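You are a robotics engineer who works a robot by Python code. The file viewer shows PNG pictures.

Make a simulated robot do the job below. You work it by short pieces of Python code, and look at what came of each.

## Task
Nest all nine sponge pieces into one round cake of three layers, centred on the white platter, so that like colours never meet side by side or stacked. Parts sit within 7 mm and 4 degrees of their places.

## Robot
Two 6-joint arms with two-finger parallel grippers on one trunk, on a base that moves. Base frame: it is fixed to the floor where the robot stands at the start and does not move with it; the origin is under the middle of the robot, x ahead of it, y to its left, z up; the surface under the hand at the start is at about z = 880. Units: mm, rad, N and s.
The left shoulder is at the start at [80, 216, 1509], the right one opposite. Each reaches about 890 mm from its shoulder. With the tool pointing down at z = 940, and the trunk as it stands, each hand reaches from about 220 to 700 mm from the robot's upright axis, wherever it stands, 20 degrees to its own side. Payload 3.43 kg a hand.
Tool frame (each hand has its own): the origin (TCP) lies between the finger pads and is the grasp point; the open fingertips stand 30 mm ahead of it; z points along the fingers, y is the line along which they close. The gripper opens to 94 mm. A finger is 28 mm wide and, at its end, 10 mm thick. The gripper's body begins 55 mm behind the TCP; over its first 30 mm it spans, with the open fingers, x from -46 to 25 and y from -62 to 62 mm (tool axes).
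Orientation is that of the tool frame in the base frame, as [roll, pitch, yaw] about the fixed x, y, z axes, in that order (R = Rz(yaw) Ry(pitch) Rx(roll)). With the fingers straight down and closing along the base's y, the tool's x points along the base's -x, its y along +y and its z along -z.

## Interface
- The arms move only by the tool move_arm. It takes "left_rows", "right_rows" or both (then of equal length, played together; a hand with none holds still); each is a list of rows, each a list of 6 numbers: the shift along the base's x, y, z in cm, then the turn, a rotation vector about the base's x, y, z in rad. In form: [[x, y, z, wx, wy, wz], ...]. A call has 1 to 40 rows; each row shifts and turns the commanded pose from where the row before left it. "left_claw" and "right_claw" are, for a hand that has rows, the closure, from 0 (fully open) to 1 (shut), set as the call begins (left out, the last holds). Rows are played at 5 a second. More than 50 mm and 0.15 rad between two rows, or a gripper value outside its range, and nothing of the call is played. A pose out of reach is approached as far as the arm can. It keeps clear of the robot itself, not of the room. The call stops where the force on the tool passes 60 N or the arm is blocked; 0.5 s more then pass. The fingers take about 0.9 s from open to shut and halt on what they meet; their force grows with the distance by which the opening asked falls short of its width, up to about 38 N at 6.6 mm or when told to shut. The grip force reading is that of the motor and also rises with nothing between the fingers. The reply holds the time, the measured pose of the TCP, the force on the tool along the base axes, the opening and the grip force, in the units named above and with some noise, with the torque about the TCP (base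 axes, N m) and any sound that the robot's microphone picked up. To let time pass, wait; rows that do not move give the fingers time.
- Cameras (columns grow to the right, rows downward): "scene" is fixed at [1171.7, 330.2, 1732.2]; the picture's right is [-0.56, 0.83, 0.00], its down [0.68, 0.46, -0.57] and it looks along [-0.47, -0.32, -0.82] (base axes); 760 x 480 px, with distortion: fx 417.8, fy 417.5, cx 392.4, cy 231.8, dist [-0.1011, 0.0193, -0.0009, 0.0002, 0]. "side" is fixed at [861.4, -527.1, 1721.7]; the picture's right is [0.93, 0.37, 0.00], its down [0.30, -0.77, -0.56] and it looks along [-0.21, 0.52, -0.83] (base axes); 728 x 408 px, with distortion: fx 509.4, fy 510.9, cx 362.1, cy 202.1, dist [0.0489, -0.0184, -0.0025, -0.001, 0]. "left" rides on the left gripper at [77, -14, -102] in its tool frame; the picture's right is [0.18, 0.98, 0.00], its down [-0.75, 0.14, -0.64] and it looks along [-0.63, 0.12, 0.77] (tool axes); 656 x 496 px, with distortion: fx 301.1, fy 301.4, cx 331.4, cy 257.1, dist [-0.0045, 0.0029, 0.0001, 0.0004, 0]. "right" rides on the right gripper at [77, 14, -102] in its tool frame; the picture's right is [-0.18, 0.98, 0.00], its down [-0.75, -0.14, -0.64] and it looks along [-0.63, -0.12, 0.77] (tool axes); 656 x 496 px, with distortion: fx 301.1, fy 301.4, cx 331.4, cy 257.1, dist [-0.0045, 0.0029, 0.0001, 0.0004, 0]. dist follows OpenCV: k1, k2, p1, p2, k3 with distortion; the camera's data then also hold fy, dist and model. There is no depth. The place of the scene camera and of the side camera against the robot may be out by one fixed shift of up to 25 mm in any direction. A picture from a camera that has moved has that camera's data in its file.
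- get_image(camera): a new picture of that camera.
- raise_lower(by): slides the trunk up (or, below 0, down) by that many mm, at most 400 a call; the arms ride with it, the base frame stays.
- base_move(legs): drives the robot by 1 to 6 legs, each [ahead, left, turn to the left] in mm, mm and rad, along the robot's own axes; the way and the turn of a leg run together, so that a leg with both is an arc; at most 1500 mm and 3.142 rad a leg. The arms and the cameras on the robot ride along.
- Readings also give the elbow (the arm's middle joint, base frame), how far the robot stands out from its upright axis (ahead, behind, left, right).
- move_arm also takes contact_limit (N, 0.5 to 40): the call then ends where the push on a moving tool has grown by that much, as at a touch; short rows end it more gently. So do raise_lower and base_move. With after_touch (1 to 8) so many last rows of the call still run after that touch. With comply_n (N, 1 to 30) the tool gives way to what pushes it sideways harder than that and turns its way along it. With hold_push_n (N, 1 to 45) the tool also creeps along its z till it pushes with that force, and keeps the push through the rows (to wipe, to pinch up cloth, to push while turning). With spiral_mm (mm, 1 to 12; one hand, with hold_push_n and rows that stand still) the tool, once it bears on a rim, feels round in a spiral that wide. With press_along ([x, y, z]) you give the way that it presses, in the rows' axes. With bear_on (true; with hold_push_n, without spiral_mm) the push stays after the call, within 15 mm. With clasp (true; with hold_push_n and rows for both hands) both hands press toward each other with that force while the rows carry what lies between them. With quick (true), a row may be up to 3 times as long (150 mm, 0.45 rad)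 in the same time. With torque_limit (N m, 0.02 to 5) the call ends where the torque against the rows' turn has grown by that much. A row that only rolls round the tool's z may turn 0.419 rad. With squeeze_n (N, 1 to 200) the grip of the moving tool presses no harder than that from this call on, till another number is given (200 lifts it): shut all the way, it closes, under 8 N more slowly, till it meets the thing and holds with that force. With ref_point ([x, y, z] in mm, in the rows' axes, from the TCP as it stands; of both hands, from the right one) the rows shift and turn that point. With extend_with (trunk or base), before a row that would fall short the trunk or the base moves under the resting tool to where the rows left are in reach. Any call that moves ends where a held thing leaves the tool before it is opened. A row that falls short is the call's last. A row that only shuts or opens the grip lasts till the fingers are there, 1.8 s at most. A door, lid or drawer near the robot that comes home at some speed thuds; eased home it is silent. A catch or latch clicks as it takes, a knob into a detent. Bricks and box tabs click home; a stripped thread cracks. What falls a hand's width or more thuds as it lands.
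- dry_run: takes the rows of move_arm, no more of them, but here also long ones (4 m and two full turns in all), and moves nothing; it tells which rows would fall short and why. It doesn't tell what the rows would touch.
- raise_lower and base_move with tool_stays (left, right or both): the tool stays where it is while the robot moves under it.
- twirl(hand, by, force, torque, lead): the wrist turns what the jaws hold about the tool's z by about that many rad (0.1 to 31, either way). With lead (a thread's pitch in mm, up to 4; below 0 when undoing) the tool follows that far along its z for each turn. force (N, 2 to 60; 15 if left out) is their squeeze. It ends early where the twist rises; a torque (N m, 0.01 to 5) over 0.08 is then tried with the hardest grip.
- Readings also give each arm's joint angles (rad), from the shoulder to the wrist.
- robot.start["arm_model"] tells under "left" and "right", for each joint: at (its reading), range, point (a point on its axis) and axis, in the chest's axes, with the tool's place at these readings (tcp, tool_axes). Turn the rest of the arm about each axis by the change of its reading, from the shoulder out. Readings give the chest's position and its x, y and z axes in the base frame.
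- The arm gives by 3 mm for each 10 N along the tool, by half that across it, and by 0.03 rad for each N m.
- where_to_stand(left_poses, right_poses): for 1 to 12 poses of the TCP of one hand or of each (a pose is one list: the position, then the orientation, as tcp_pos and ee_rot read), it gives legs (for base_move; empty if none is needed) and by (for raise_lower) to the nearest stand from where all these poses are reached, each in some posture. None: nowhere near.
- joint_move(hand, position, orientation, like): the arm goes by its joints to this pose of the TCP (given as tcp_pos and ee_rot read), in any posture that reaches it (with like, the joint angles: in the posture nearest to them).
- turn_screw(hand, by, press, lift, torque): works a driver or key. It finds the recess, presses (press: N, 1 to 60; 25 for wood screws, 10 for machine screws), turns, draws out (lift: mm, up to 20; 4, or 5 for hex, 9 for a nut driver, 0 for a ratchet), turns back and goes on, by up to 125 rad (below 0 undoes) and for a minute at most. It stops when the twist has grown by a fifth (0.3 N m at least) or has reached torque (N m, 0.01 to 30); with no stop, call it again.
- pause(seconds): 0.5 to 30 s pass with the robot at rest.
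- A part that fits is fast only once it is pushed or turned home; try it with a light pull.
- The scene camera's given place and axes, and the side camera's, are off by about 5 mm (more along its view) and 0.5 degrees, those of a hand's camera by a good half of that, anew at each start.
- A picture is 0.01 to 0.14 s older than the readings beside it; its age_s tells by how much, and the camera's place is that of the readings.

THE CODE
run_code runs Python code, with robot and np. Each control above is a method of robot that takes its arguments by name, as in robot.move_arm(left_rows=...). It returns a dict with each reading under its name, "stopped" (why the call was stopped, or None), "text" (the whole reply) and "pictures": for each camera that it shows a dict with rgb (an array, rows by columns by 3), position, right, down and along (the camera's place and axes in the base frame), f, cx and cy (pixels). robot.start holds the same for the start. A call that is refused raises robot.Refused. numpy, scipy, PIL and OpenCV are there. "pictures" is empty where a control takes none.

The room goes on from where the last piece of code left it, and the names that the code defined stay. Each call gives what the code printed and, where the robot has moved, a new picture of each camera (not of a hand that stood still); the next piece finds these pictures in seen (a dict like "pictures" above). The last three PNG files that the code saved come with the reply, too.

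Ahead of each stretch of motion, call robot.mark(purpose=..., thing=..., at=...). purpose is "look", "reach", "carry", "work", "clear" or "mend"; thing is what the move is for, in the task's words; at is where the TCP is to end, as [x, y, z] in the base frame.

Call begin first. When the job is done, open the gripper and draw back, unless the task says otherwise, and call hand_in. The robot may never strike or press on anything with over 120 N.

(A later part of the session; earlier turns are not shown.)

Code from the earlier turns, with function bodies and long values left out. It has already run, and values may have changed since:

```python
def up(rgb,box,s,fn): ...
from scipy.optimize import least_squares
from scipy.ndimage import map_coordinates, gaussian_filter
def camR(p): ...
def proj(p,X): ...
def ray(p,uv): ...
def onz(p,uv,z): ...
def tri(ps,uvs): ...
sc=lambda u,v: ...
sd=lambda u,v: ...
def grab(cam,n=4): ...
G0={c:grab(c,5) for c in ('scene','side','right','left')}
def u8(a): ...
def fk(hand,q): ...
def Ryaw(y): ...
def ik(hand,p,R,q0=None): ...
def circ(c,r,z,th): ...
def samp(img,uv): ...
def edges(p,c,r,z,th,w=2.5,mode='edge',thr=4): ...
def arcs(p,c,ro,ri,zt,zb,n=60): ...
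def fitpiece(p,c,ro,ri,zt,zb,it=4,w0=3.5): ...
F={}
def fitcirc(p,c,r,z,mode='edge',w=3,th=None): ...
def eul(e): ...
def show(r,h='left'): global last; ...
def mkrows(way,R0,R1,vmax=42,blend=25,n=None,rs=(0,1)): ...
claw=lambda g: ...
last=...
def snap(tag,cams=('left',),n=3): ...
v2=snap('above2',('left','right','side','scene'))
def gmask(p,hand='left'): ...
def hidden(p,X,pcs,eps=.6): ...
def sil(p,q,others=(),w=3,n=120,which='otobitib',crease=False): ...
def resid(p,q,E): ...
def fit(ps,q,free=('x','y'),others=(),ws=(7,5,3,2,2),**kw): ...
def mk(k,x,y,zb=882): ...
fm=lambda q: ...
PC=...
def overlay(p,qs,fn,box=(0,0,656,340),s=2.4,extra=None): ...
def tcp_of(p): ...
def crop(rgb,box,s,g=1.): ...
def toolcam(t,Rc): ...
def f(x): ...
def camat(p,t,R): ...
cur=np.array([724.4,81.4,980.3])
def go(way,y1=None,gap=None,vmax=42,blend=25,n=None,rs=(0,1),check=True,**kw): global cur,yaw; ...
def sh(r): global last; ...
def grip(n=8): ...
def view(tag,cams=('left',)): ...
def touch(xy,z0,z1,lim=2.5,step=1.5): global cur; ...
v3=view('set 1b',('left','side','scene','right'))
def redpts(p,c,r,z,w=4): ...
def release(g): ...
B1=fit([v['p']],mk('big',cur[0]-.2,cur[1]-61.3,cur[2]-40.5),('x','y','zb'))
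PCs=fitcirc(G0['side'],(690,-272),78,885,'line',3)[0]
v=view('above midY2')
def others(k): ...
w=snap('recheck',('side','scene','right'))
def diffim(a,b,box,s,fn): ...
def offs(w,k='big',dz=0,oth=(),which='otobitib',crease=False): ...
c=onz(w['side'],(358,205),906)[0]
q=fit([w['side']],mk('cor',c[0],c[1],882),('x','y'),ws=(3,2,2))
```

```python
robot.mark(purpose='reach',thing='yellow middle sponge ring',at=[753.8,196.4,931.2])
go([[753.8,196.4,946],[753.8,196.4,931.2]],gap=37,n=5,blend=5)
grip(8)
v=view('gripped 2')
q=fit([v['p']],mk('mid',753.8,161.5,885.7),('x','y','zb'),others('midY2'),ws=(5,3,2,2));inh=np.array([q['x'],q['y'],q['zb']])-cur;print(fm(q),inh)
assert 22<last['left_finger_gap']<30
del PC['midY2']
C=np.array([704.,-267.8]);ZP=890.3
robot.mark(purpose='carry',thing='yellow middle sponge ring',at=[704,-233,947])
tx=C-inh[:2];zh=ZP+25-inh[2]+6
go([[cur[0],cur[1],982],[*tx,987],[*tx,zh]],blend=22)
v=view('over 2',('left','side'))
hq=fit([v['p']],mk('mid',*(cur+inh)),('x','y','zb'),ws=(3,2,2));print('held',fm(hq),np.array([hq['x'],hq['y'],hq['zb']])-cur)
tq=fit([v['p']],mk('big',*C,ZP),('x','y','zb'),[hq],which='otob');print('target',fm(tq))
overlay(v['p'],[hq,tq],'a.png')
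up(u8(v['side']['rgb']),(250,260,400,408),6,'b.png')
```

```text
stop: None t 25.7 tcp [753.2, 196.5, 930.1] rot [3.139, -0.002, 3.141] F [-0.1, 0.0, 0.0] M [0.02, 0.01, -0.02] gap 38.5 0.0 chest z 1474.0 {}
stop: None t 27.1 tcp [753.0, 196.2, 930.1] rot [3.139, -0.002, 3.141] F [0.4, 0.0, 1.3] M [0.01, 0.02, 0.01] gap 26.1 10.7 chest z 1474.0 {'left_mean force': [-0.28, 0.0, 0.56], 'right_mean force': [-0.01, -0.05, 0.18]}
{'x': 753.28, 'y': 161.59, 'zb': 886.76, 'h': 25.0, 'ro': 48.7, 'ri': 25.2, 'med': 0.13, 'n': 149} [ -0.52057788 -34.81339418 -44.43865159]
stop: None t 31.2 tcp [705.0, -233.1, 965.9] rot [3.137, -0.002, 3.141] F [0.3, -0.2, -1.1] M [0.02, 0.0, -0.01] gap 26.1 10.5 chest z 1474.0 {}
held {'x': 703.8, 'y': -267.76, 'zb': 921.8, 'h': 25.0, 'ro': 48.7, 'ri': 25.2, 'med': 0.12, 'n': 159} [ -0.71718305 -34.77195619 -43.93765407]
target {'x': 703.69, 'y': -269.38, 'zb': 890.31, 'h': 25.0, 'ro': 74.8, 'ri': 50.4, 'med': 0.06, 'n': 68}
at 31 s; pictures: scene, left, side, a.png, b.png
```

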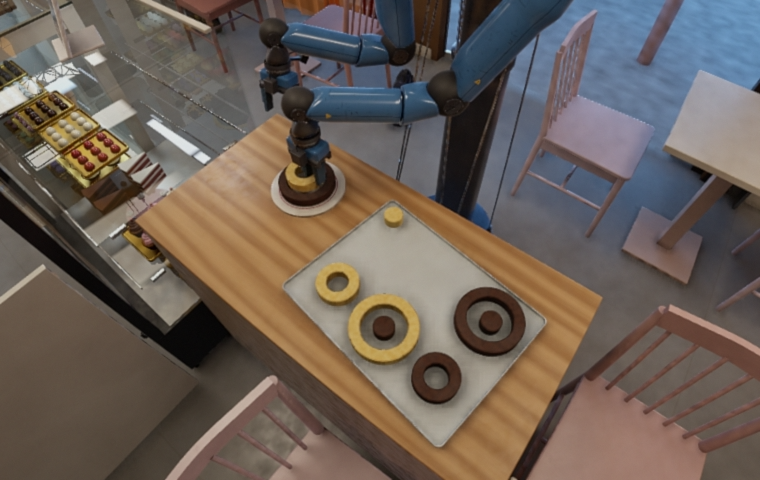

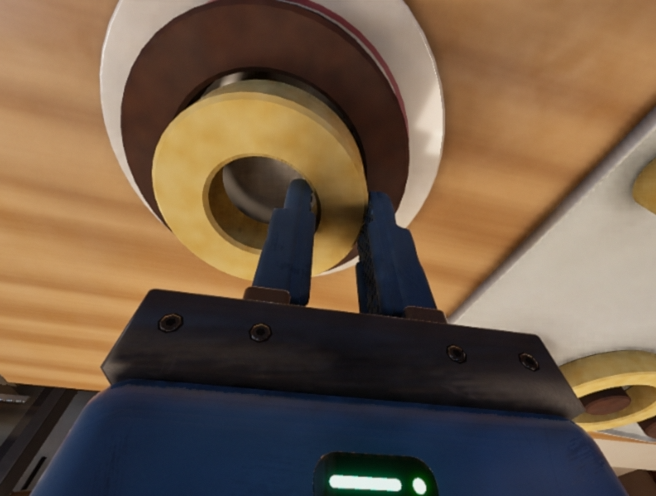

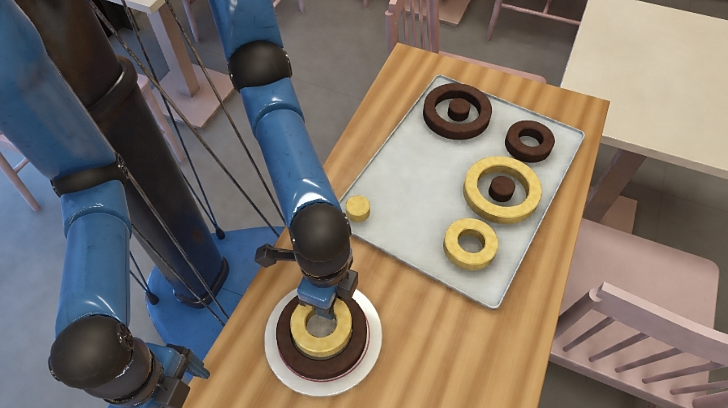

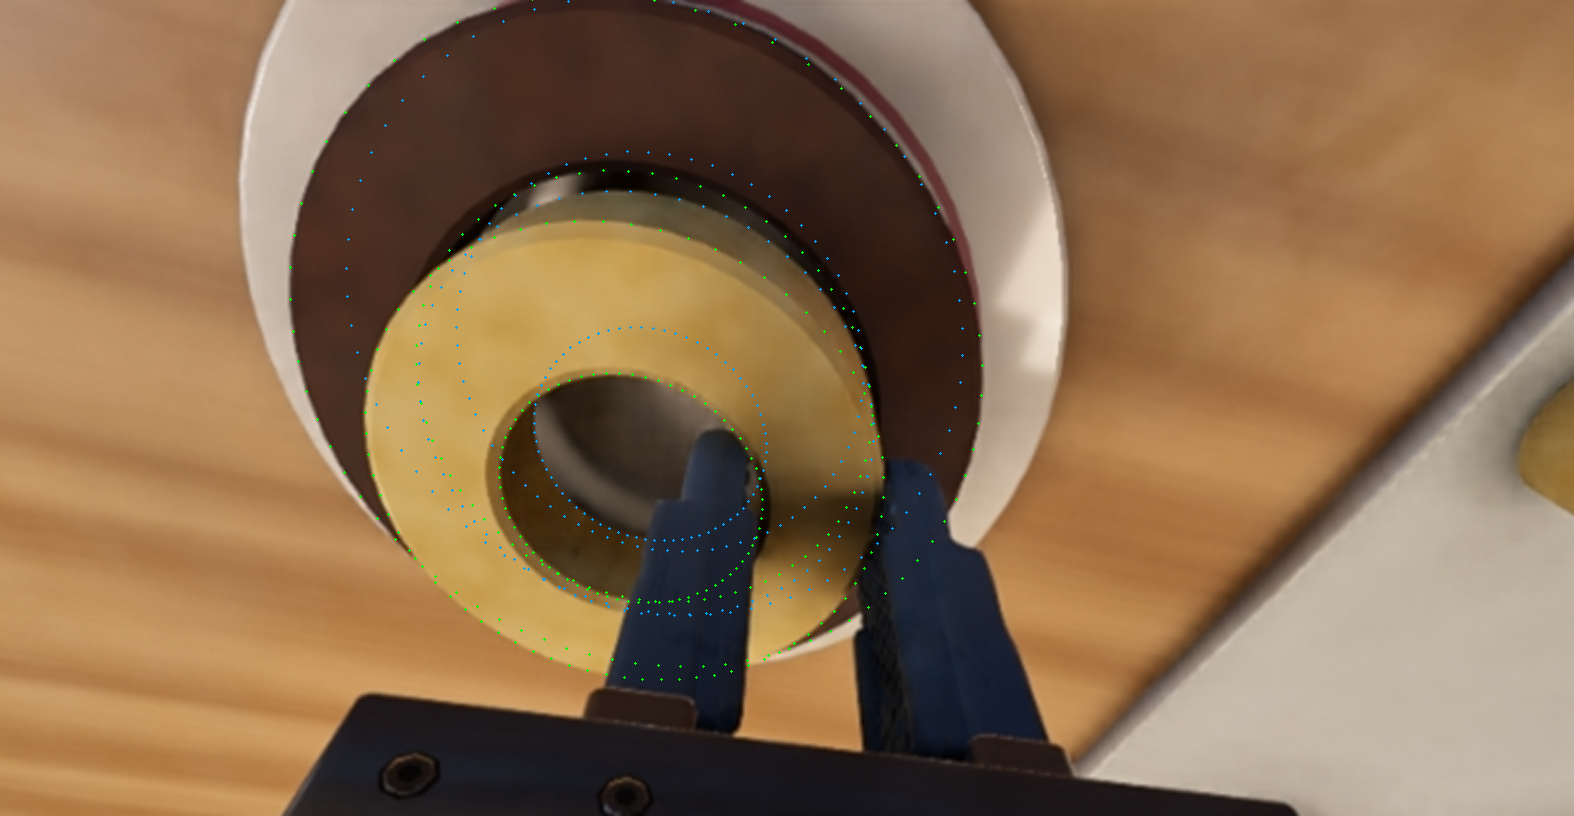

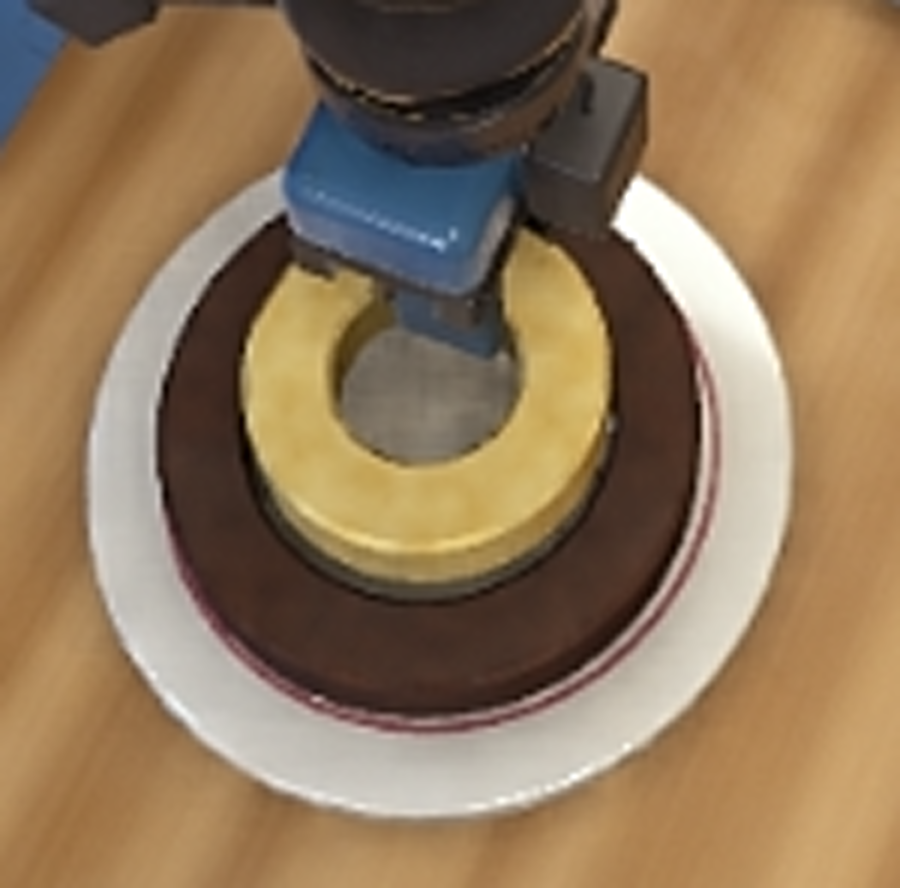

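```python
def insert(xy,z,lim=4):
    global cur
    d=np.r_[xy,z]-cur;n=int(np.ceil(-d[2]/4.5))
    rows=[[d[0]/10,d[1]/10,-.15,0,0,0]]+[[0,0,(d[2]+1.5)/n/10,0,0,0]]*n
    r=robot.move_arm(left_rows=rows,contact_limit=lim);sh(r)
    cur=np.r_[xy,r['left_tcp_pos'][2] if r['stopped'] else z];return r
r=insert(cur[:2]+[-.2,-1.4],947.3)
v=view('in 2',('left','side','right'))
hq=fit([v['p']],mk('mid',*(cur+inh)),('x','y','zb'),ws=(3,2,2),which='otit');print('held',fm(hq))
tq=fit([v['p']],mk('big',*C,ZP),('x','y','zb'),[hq],which='otob');print('target',fm(tq))
up(u8(v['right']['rgb']),(420,110,656,340),4,'a.png')
```

```text
stop: None t 32.8 tcp [704.8, -234.8, 947.2] rot [3.137, -0.002, 3.141] F [0.1, 0.2, -1.4] M [0.0, 0.01, 0.01] gap 26.1 10.9 chest z 1474.0 {}
held {'x': 703.82, 'y': -269.35, 'zb': 903.17, 'h': 25.0, 'ro': 48.7, 'ri': 25.2, 'med': 0.08, 'n': 89}
target {'x': 704.02, 'y': -269.14, 'zb': 890.34, 'h': 25.0, 'ro': 74.8, 'ri': 50.4, 'med': 0.05, 'n': 66}
at 33 s; pictures: scene, left, side, a.png
```

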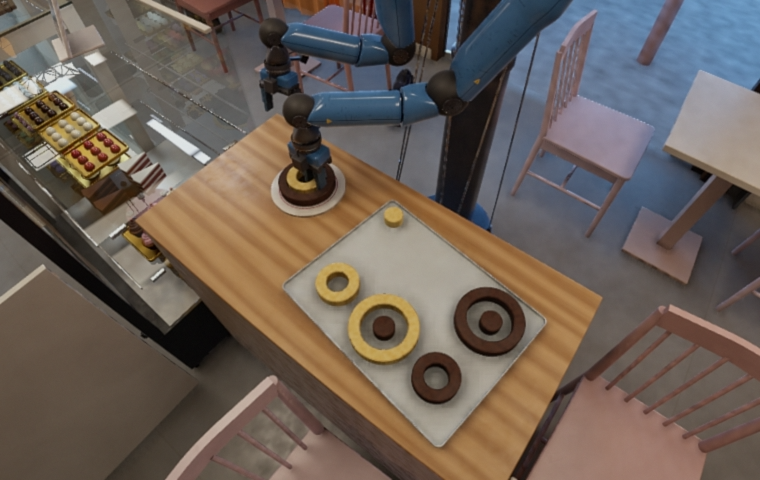

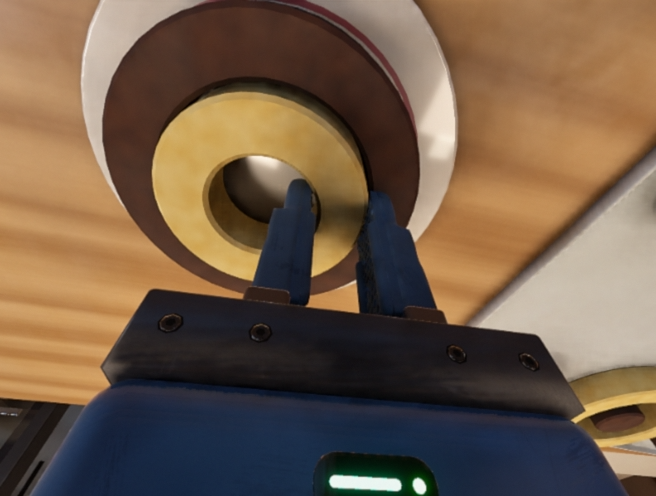

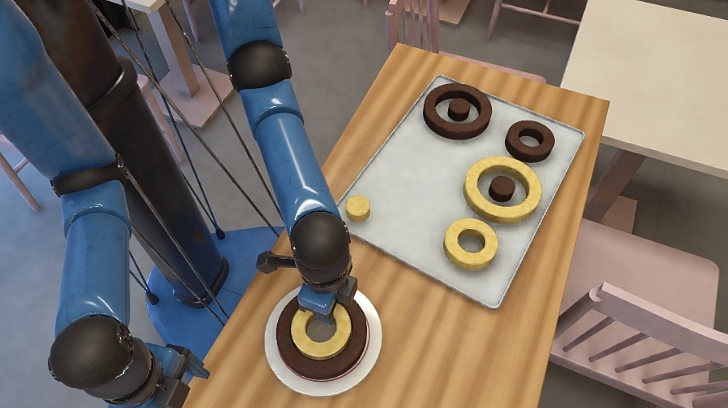

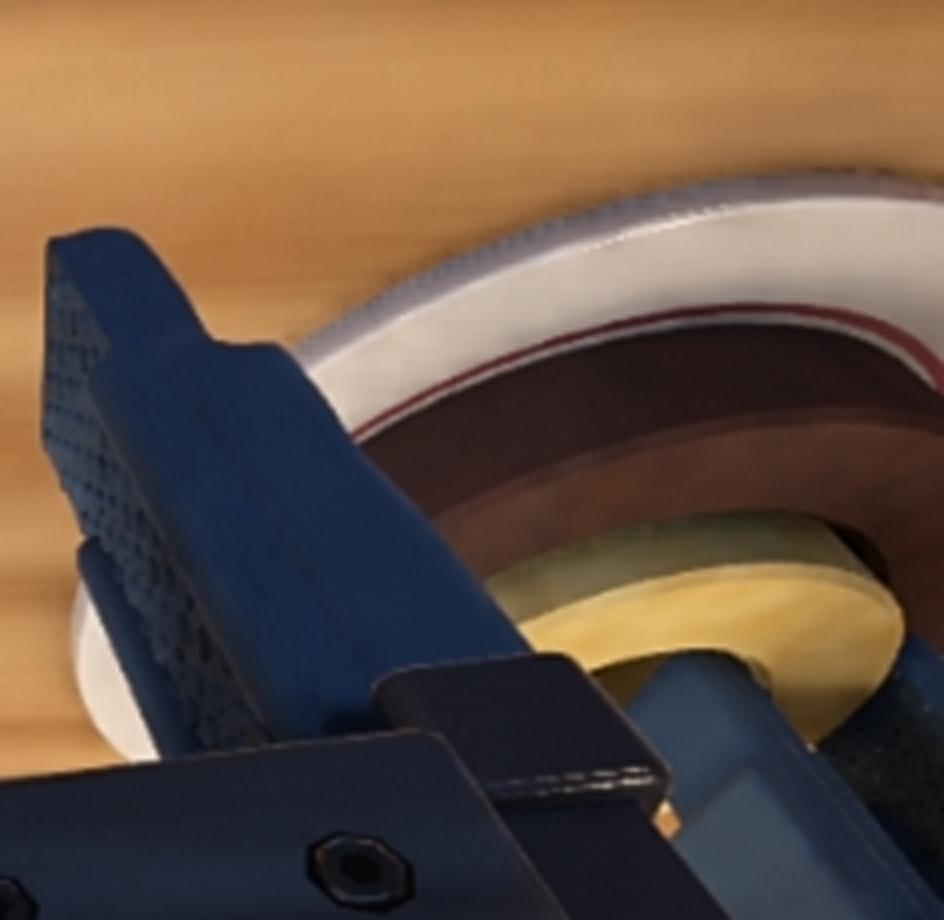

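```python
robot.mark(purpose='clear',thing='yellow middle sponge ring',at=cur.round().tolist())
release(60)
v=view('released 2',('left','side','right'))
up(u8(v['right']['rgb']),(420,110,656,340),4,'a.png')
up(u8(v['left']['rgb']),(0,0,656,340),2.4,'b.png')
def checktray(w):
    for k in PC:
        q0=mk(k,PC[k]['x']-17.7,PC[k]['y']-5.5,882);oth=[mk(j,PC[j]['x']-17.7,PC[j]['y']-5.5,882) for j in PC if j!=k]
        try:
            q=fit([w['side']],q0,('x','y'),oth,ws=(3,2,2));print(k,round(q['x']+17.7,1),round(q['y']+5.5,1),round(q['med'],2),q['n'])
        except Exception as e: print(k,'?',e)
checktray(v)
```

```text
stop: None t 33.7 tcp [705.0, -233.8, 948.0] rot [3.137, -0.002, 3.141] F [-0.5, -0.1, -0.1] M [0.02, 0.03, -0.02] gap 60.2 0.1 chest z 1474.0 {'left_mean force': [-0.02, 0.01, -0.16], 'right_mean force': [-0.02, -0.04, 0.06]}
bigY 919.2 132.1 0.31 220
bigB2 778.2 306.6 0.29 201
midY1 893.2 -12.4 0.28 216
midB 945.0 276.5 0.23 219
coreY 670.1 -16.5 0.33 116
coreB1 919.0 132.5 0.13 117
coreB2 781.1 311.2 0.19 113
at 34 s; pictures: scene, left, side, a.png, b.png
```

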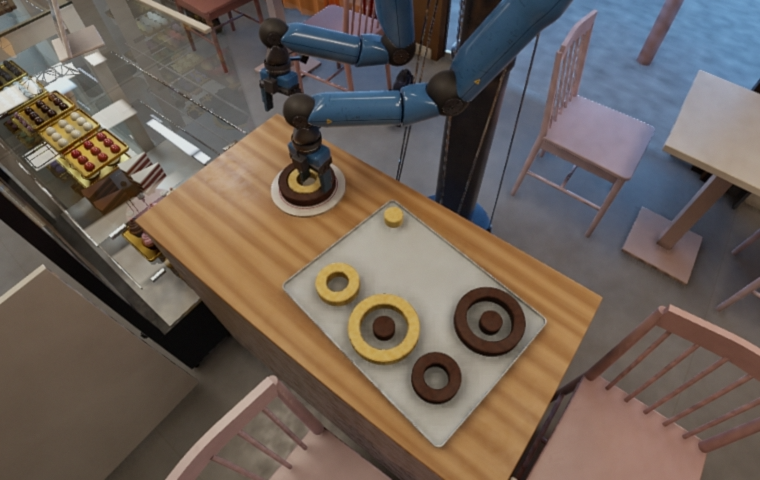

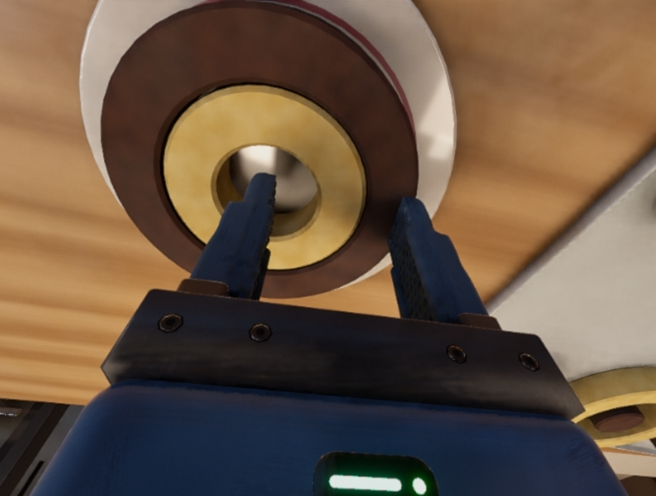

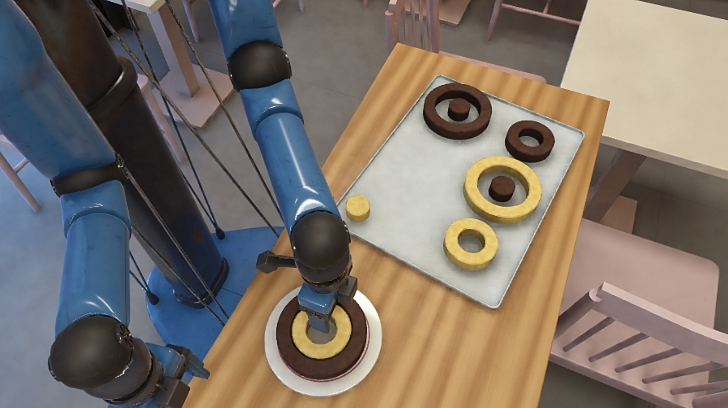

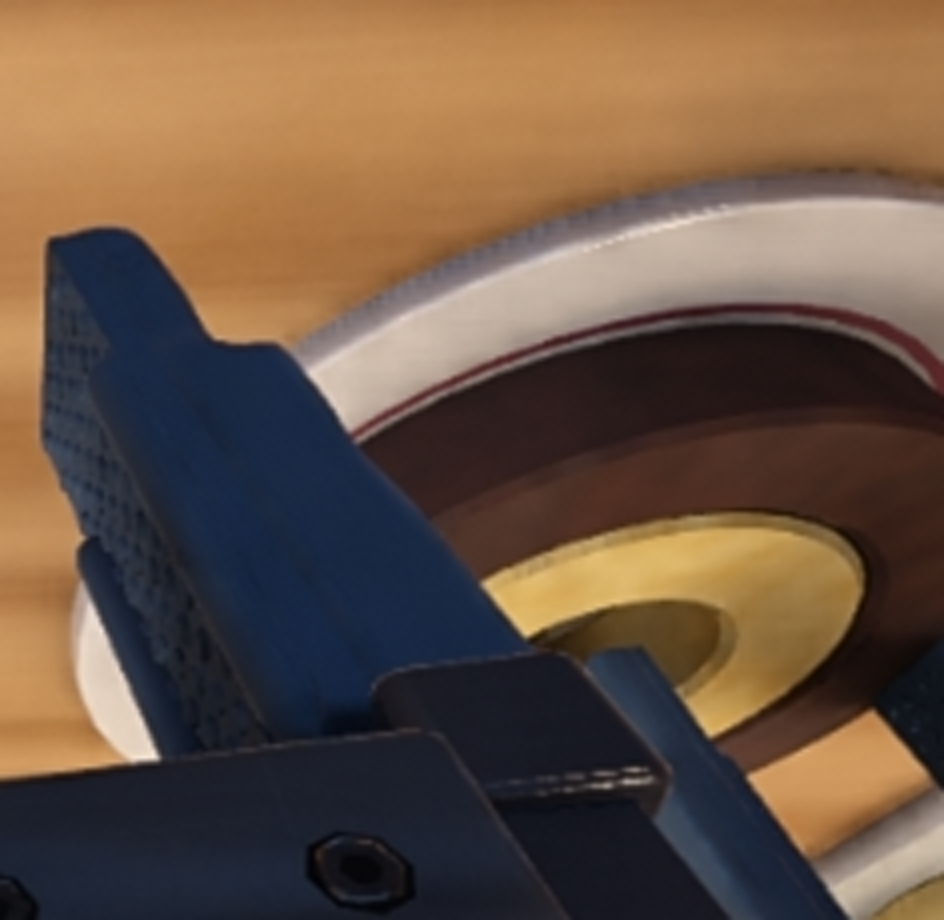

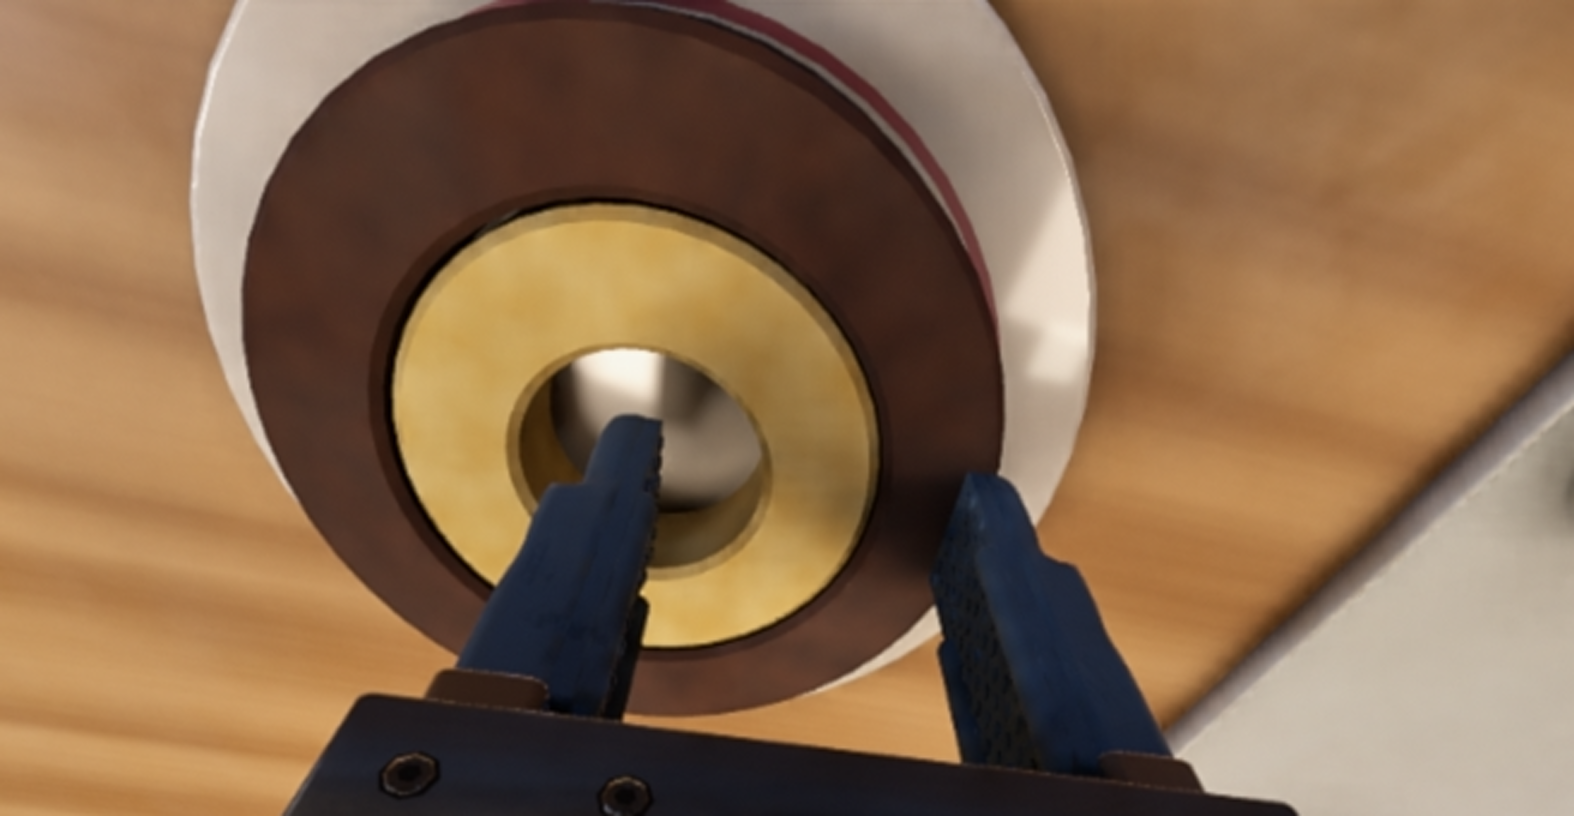

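```python
tq=fit([v['p']],mk('big',704,-269,ZP),('x','y','zb'),which='otob',ws=(5,3,2,2));m1=fit([v['p']],mk('mid',tq['x'],tq['y'],tq['zb']),('x','y'),which='otit',crease=True,ws=(3,2,2));print(fm(tq),fm(m1))
robot.mark(purpose='reach',thing='brown sponge core',at=[919,131,931])
go([[cur[0],cur[1],980],[919.5,131,978],[919.5,131,955]],blend=20)
v=view('above coreB1')
for k in('coreB1','bigY','midB','midY1'):
    q=fit([v['p']],PC[k],('x','y'),others(k));print(k,fm(q),fm(fit([v['p']],q,('x','y','zb'),others(k),ws=(3,2,2))))
```

```text
{'x': 704.34, 'y': -269.81, 'zb': 890.51, 'h': 25.0, 'ro': 74.8, 'ri': 50.4, 'med': 0.06, 'n': 70} {'x': 704.09, 'y': -269.4, 'zb': 890.51, 'h': 25.0, 'ro': 48.7, 'ri': 25.2, 'med': 0.26, 'n': 136}
stop: None t 37.6 tcp [920.2, 131.1, 955.6] rot [3.137, -0.004, 3.141] F [0.5, 0.8, 0.2] M [0.02, 0.01, 0.02] gap 60.2 0.0 chest z 1474.0 {}
coreB1 {'x': 919.57, 'y': 130.13, 'zb': 886, 'h': 25.0, 'ro': 23.4, 'ri': 0.0, 'med': 0.04, 'n': 116} {'x': 919.5, 'y': 130.12, 'zb': 886.15, 'h': 25.0, 'ro': 23.4, 'ri': 0.0, 'med': 0.03, 'n': 116}
bigY {'x': 919.71, 'y': 130.14, 'zb': 886, 'h': 25.0, 'ro': 74.8, 'ri': 50.4, 'med': 0.25, 'n': 147} {'x': 919.92, 'y': 130.25, 'zb': 885.26, 'h': 25.0, 'ro': 74.8, 'ri': 50.4, 'med': 0.1, 'n': 150}
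midB {'x': 946.05, 'y': 273.99, 'zb': 886, 'h': 25.0, 'ro': 48.7, 'ri': 25.2, 'med': 0.13, 'n': 175} {'x': 946.11, 'y': 274.14, 'zb': 885.84, 'h': 25.0, 'ro': 48.7, 'ri': 25.2, 'med': 0.12, 'n': 175}
midY1 {'x': 893.2, 'y': -13.82, 'zb': 886, 'h': 25.0, 'ro': 48.7, 'ri': 25.2, 'med': 0.09, 'n': 132} {'x': 893.27, 'y': -13.9, 'zb': 885.87, 'h': 25.0, 'ro': 48.7, 'ri': 25.2, 'med': 0.09, 'n': 132}
at 38 s; pictures: scene, left, side
```

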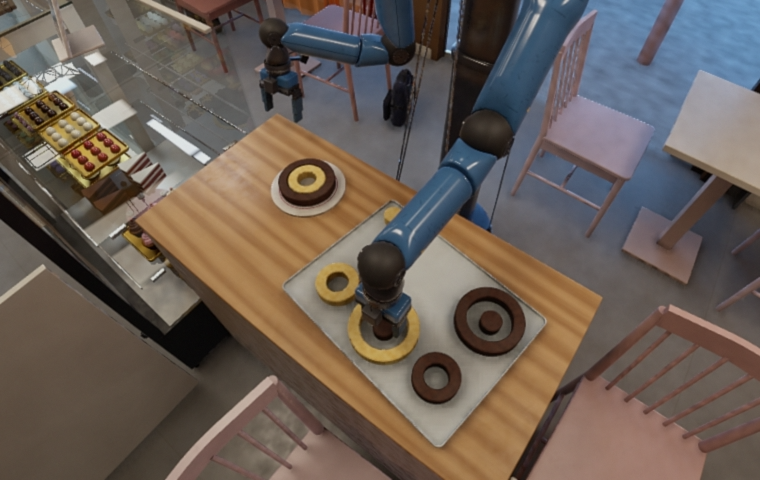

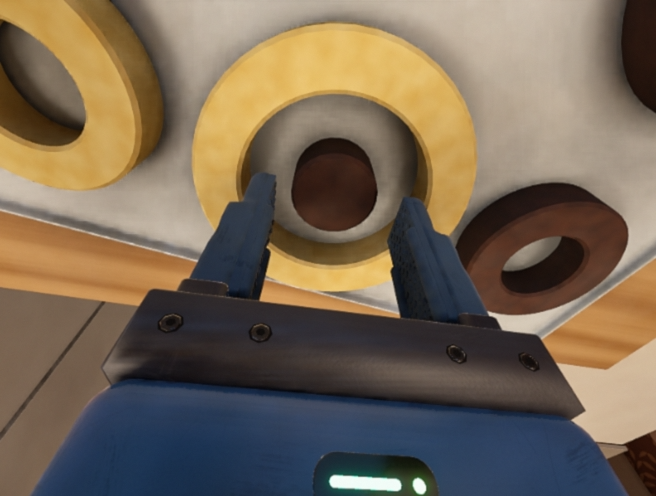

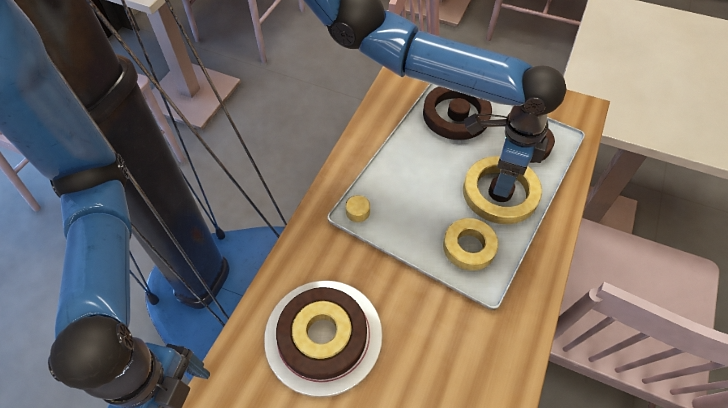

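```python
PC['bigY'].update(x=919.7,y=130.1);PC['midB'].update(x=946,y=274.2);PC['midY1'].update(x=893.2,y=-13.6);PC['bigB2'].update(x=779.8,y=305.8);PC['coreB2'].update(x=782.5,y=310.2)
def xyz(q): return np.array([q['x'],q['y'],q['zb']])
def pick(k,p,gap=None,sq=8):
    global inh
    go([[p[0],p[1],946],p],gap=gap,n=5,blend=5)
    grip(sq)
    v=view('gripped '+k)
    q=fit([v['p']],PC[k],('x','y'),others(k),ws=(5,3));q=fit([v['p']],q,('x','y','zb'),others(k),ws=(3,2,2));inh=xyz(q)-cur;print(fm(q),inh.round(2))
    lo,hi={'big':(21,29),'mid':(22,30),'cor':(42,49)}[k[:3]]
    assert lo<last['left_finger_gap']<hi
    del PC[k];return v
pick('coreB1',[919.5,130.1,931.2])
C=np.array([704.,-269.])
robot.mark(purpose='carry',thing='brown sponge core',at=[704,-269,947])
tx=C-inh[:2];zh=ZP+25-inh[2]+6
go([[cur[0],cur[1],982],[*tx,987],[*tx,zh]],blend=20)
def look(k,L,cams=('left','side')):
    v=view('over '+k,cams)
    hq=fit([v['p']],mk(k,*(cur+inh)),('x','y','zb'),ws=(3,2,2));print('held',fm(hq),(xyz(hq)-cur).round(2))
    tq=fit([v['p']],mk('big',*C,ZP+25*L),('x','y','zb'),[hq],which='ot',ws=(5,4,3,2,2));print('big',fm(tq));qs=[hq,tq]
    if k[:3]=='cor':
        mq=fit([v['p']],mk('mid',*xyz(tq)),('x','y'),[hq],which='otit',crease=True,ws=(4,3,2,2));print('mid',fm(mq));qs.append(mq)
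    overlay(v['p'],qs,'a.png');return v,qs
v,qs=look('cor',0)
```

```text
stop: None t 38.8 tcp [920.8, 130.1, 930.9] rot [3.137, -0.004, 3.141] F [-0.5, 0.0, 0.0] M [0.02, -0.01, 0.01] gap 60.2 0.0 chest z 1474.0 {}
stop: None t 40.2 tcp [920.8, 129.1, 931.2] rot [-3.141, -0.001, 3.14] F [-0.3, -0.2, 1.3] M [0.03, -0.02, -0.02] gap 46.1 7.8 chest z 1474.6 {'left_mean force': [-0.04, 0.02, 0.35], 'right_mean force': [0.11, 0.06, -0.16]}
{'x': 918.41, 'y': 129.78, 'zb': 886.56, 'h': 25.0, 'ro': 23.4, 'ri': 0.0, 'med': 0.04, 'n': 85} [ -1.09  -0.32 -44.64]
stop: None t 44.7 tcp [705.6, -268.7, 964.3] rot [3.141, -0.002, 3.14] F [0.2, 0.5, 0.5] M [0.0, 0.04, 0.0] gap 46.1 7.8 chest z 1474.6 {}
held {'x': 703.75, 'y': -269.09, 'zb': 921.78, 'h': 25.0, 'ro': 23.4, 'ri': 0.0, 'med': 0.16, 'n': 71} [ -1.34  -0.41 -44.16]
big {'x': 703.29, 'y': -268.28, 'zb': 892.14, 'h': 25.0, 'ro': 74.8, 'ri': 50.4, 'med': 0.05, 'n': 78}
mid {'x': 703.39, 'y': -267.61, 'zb': np.float64(892.14), 'h': 25.0, 'ro': 48.7, 'ri': 25.2, 'med': 0.24, 'n': 72}
at 45 s; pictures: scene, left, side, a.png
```

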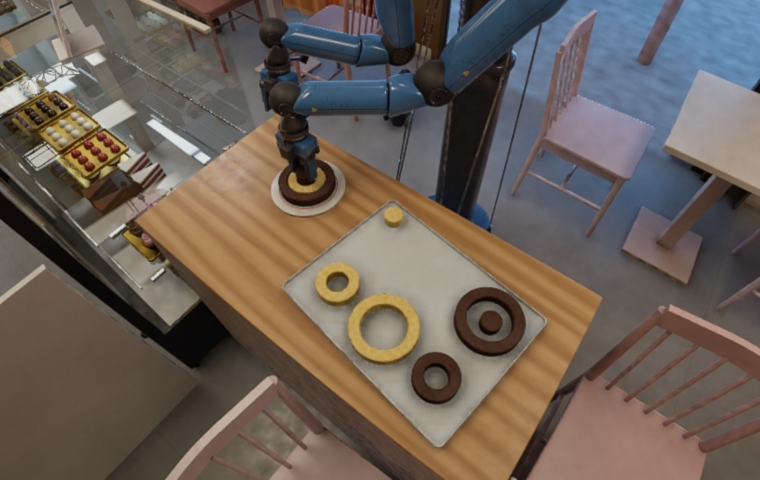

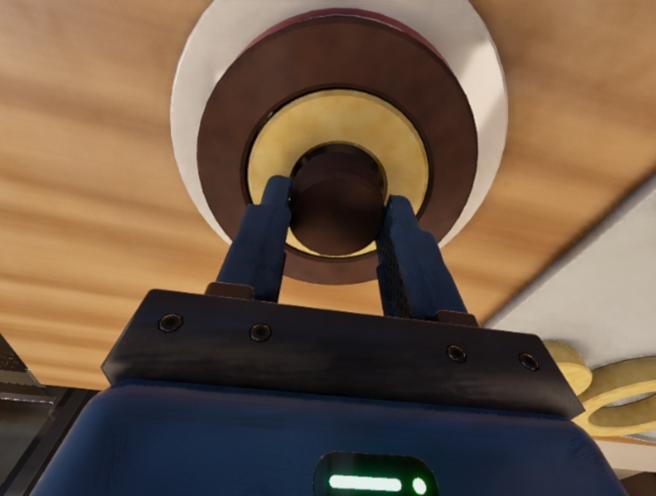

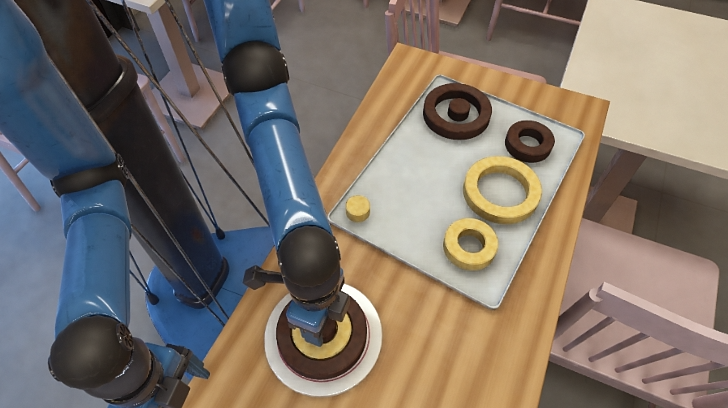

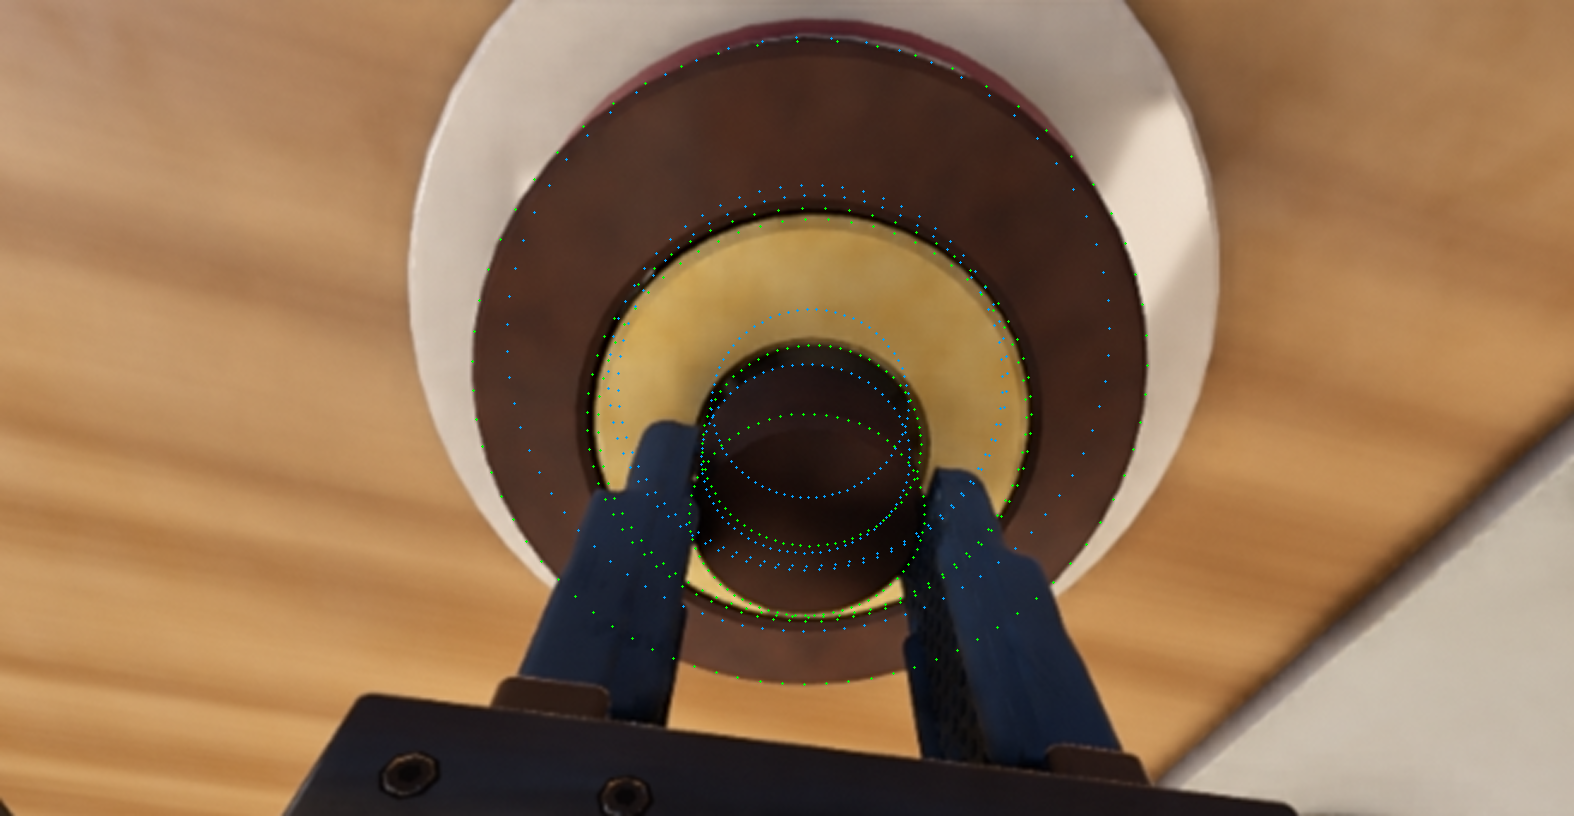

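```python
r=insert(cur[:2]+[-.5,1.1],948.3)
if not r['stopped']:
    robot.mark(purpose='clear',thing='brown sponge core',at=cur.round().tolist())
    release(56)
v=view('released 3',('left','side','right'))
up(u8(v['right']['rgb']),(420,110,656,340),4,'a.png')
checktray(v)
```

```text
stop: None t 46.2 tcp [704.4, -268.4, 948.8] rot [3.141, -0.002, 3.14] F [0.8, -0.1, -0.2] M [0.02, -0.01, -0.02] gap 46.1 7.1 chest z 1474.6 {}
stop: None t 46.9 tcp [704.5, -268.6, 947.7] rot [3.141, -0.002, 3.14] F [0.6, 0.0, 0.4] M [0.02, 0.01, 0.03] gap 56.1 0.0 chest z 1474.6 {'left_mean force': [-0.11, 0.03, 0.16], 'right_mean force': [0.16, 0.15, -0.08]}
bigY 919.2 131.9 0.41 222
bigB2 778.2 306.6 0.28 203
midY1 893.2 -12.4 0.32 216
midB 945.0 276.5 0.24 220
coreY 670.1 -16.5 0.35 116
coreB2 781.1 311.1 0.18 113
at 47 s; pictures: scene, left, side, a.png
```

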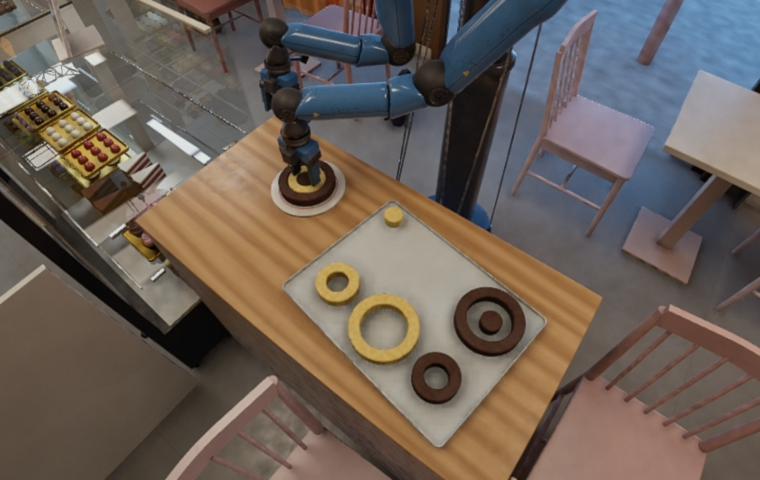

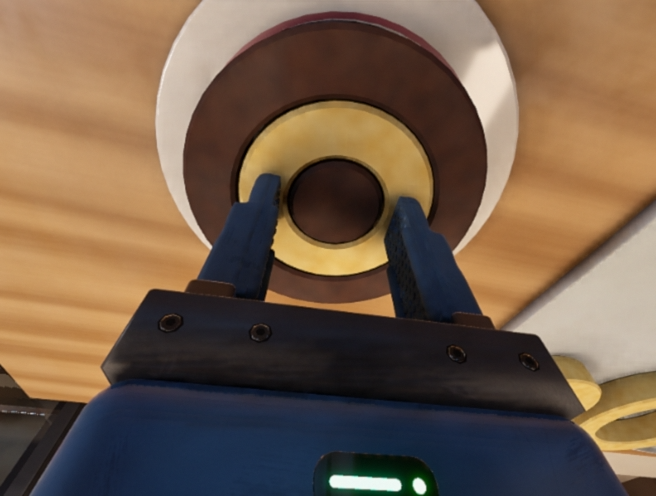

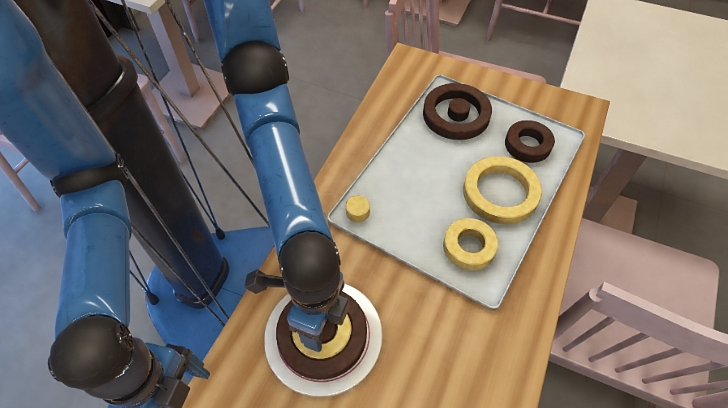

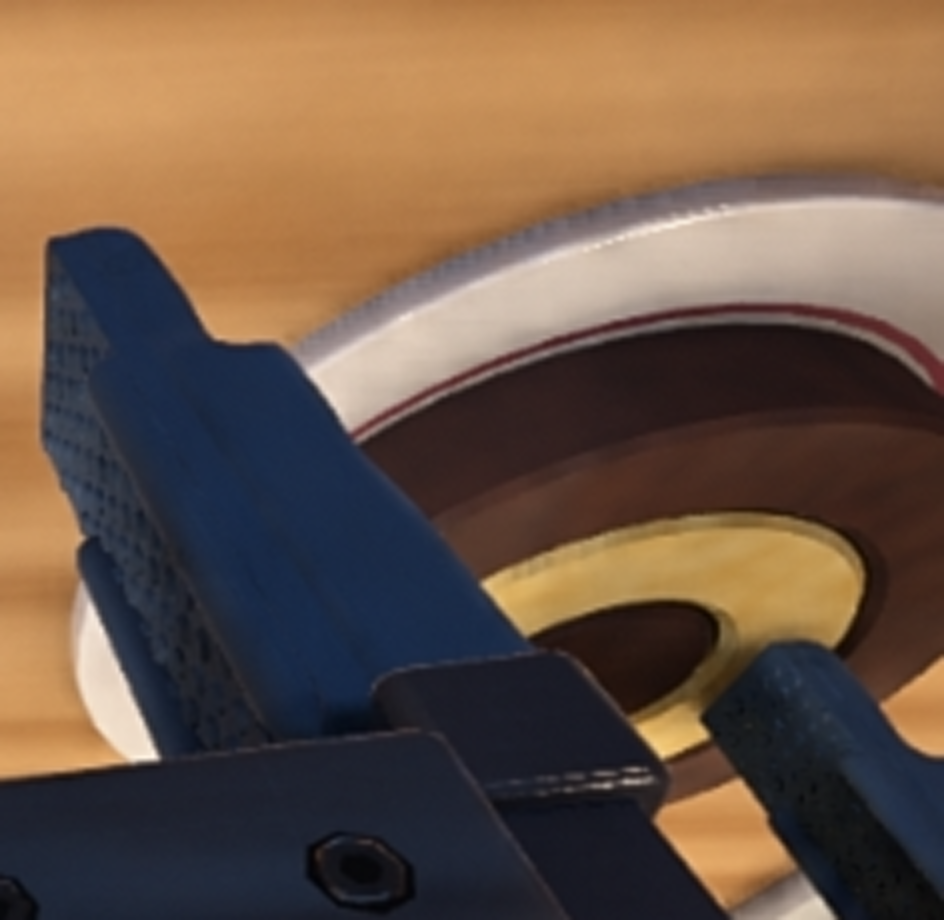

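```python
def gp(k,y,z):
    d={'big':61.3,'mid':34.8,'cor':0}[k[:3]];return np.array([PC[k]['x']-d*np.sin(y),PC[k]['y']+d*np.cos(y),z])
def approach(k,y,gap,thing,zup,zg):
    g=gp(k,y,955)
    robot.mark(purpose='reach',thing=thing,at=gp(k,y,zg).round().tolist())
    go([[cur[0],cur[1],zup],[g[0],g[1],980],g],y1=y,gap=gap,blend=20,rs=(.05,.92))
    v=view('above '+k)
    q=fit([v['p']],PC[k],('x','y'),others(k));q2=fit([v['p']],q,('x','y','zb'),others(k),ws=(3,2,2));print(k,fm(q),fm(q2))
    ok=np.hypot(q2['x']-PC[k]['x'],q2['y']-PC[k]['y'])<3 and q2['med']<.3 and abs(q2['zb']-886)<2.5
    return v,q2,ok
v,q,ok=approach('bigY',.25,40,'large yellow sponge ring',980,926);print(ok)
```

```text
stop: None t 51.6 tcp [902.8, 189.2, 954.9] rot [-3.14, -0.002, -2.895] F [0.3, 0.5, -0.5] M [0.01, 0.0, 0.03] gap 41.3 0.0 chest z 1474.6 {}
bigY {'x': 921.83, 'y': 130.91, 'zb': 886, 'h': 25.0, 'ro': 74.8, 'ri': 50.4, 'med': 0.1, 'n': 175} {'x': 921.9, 'y': 130.87, 'zb': 885.81, 'h': 25.0, 'ro': 74.8, 'ri': 50.4, 'med': 0.1, 'n': 175}
True
at 52 s; pictures: scene, left, side
```

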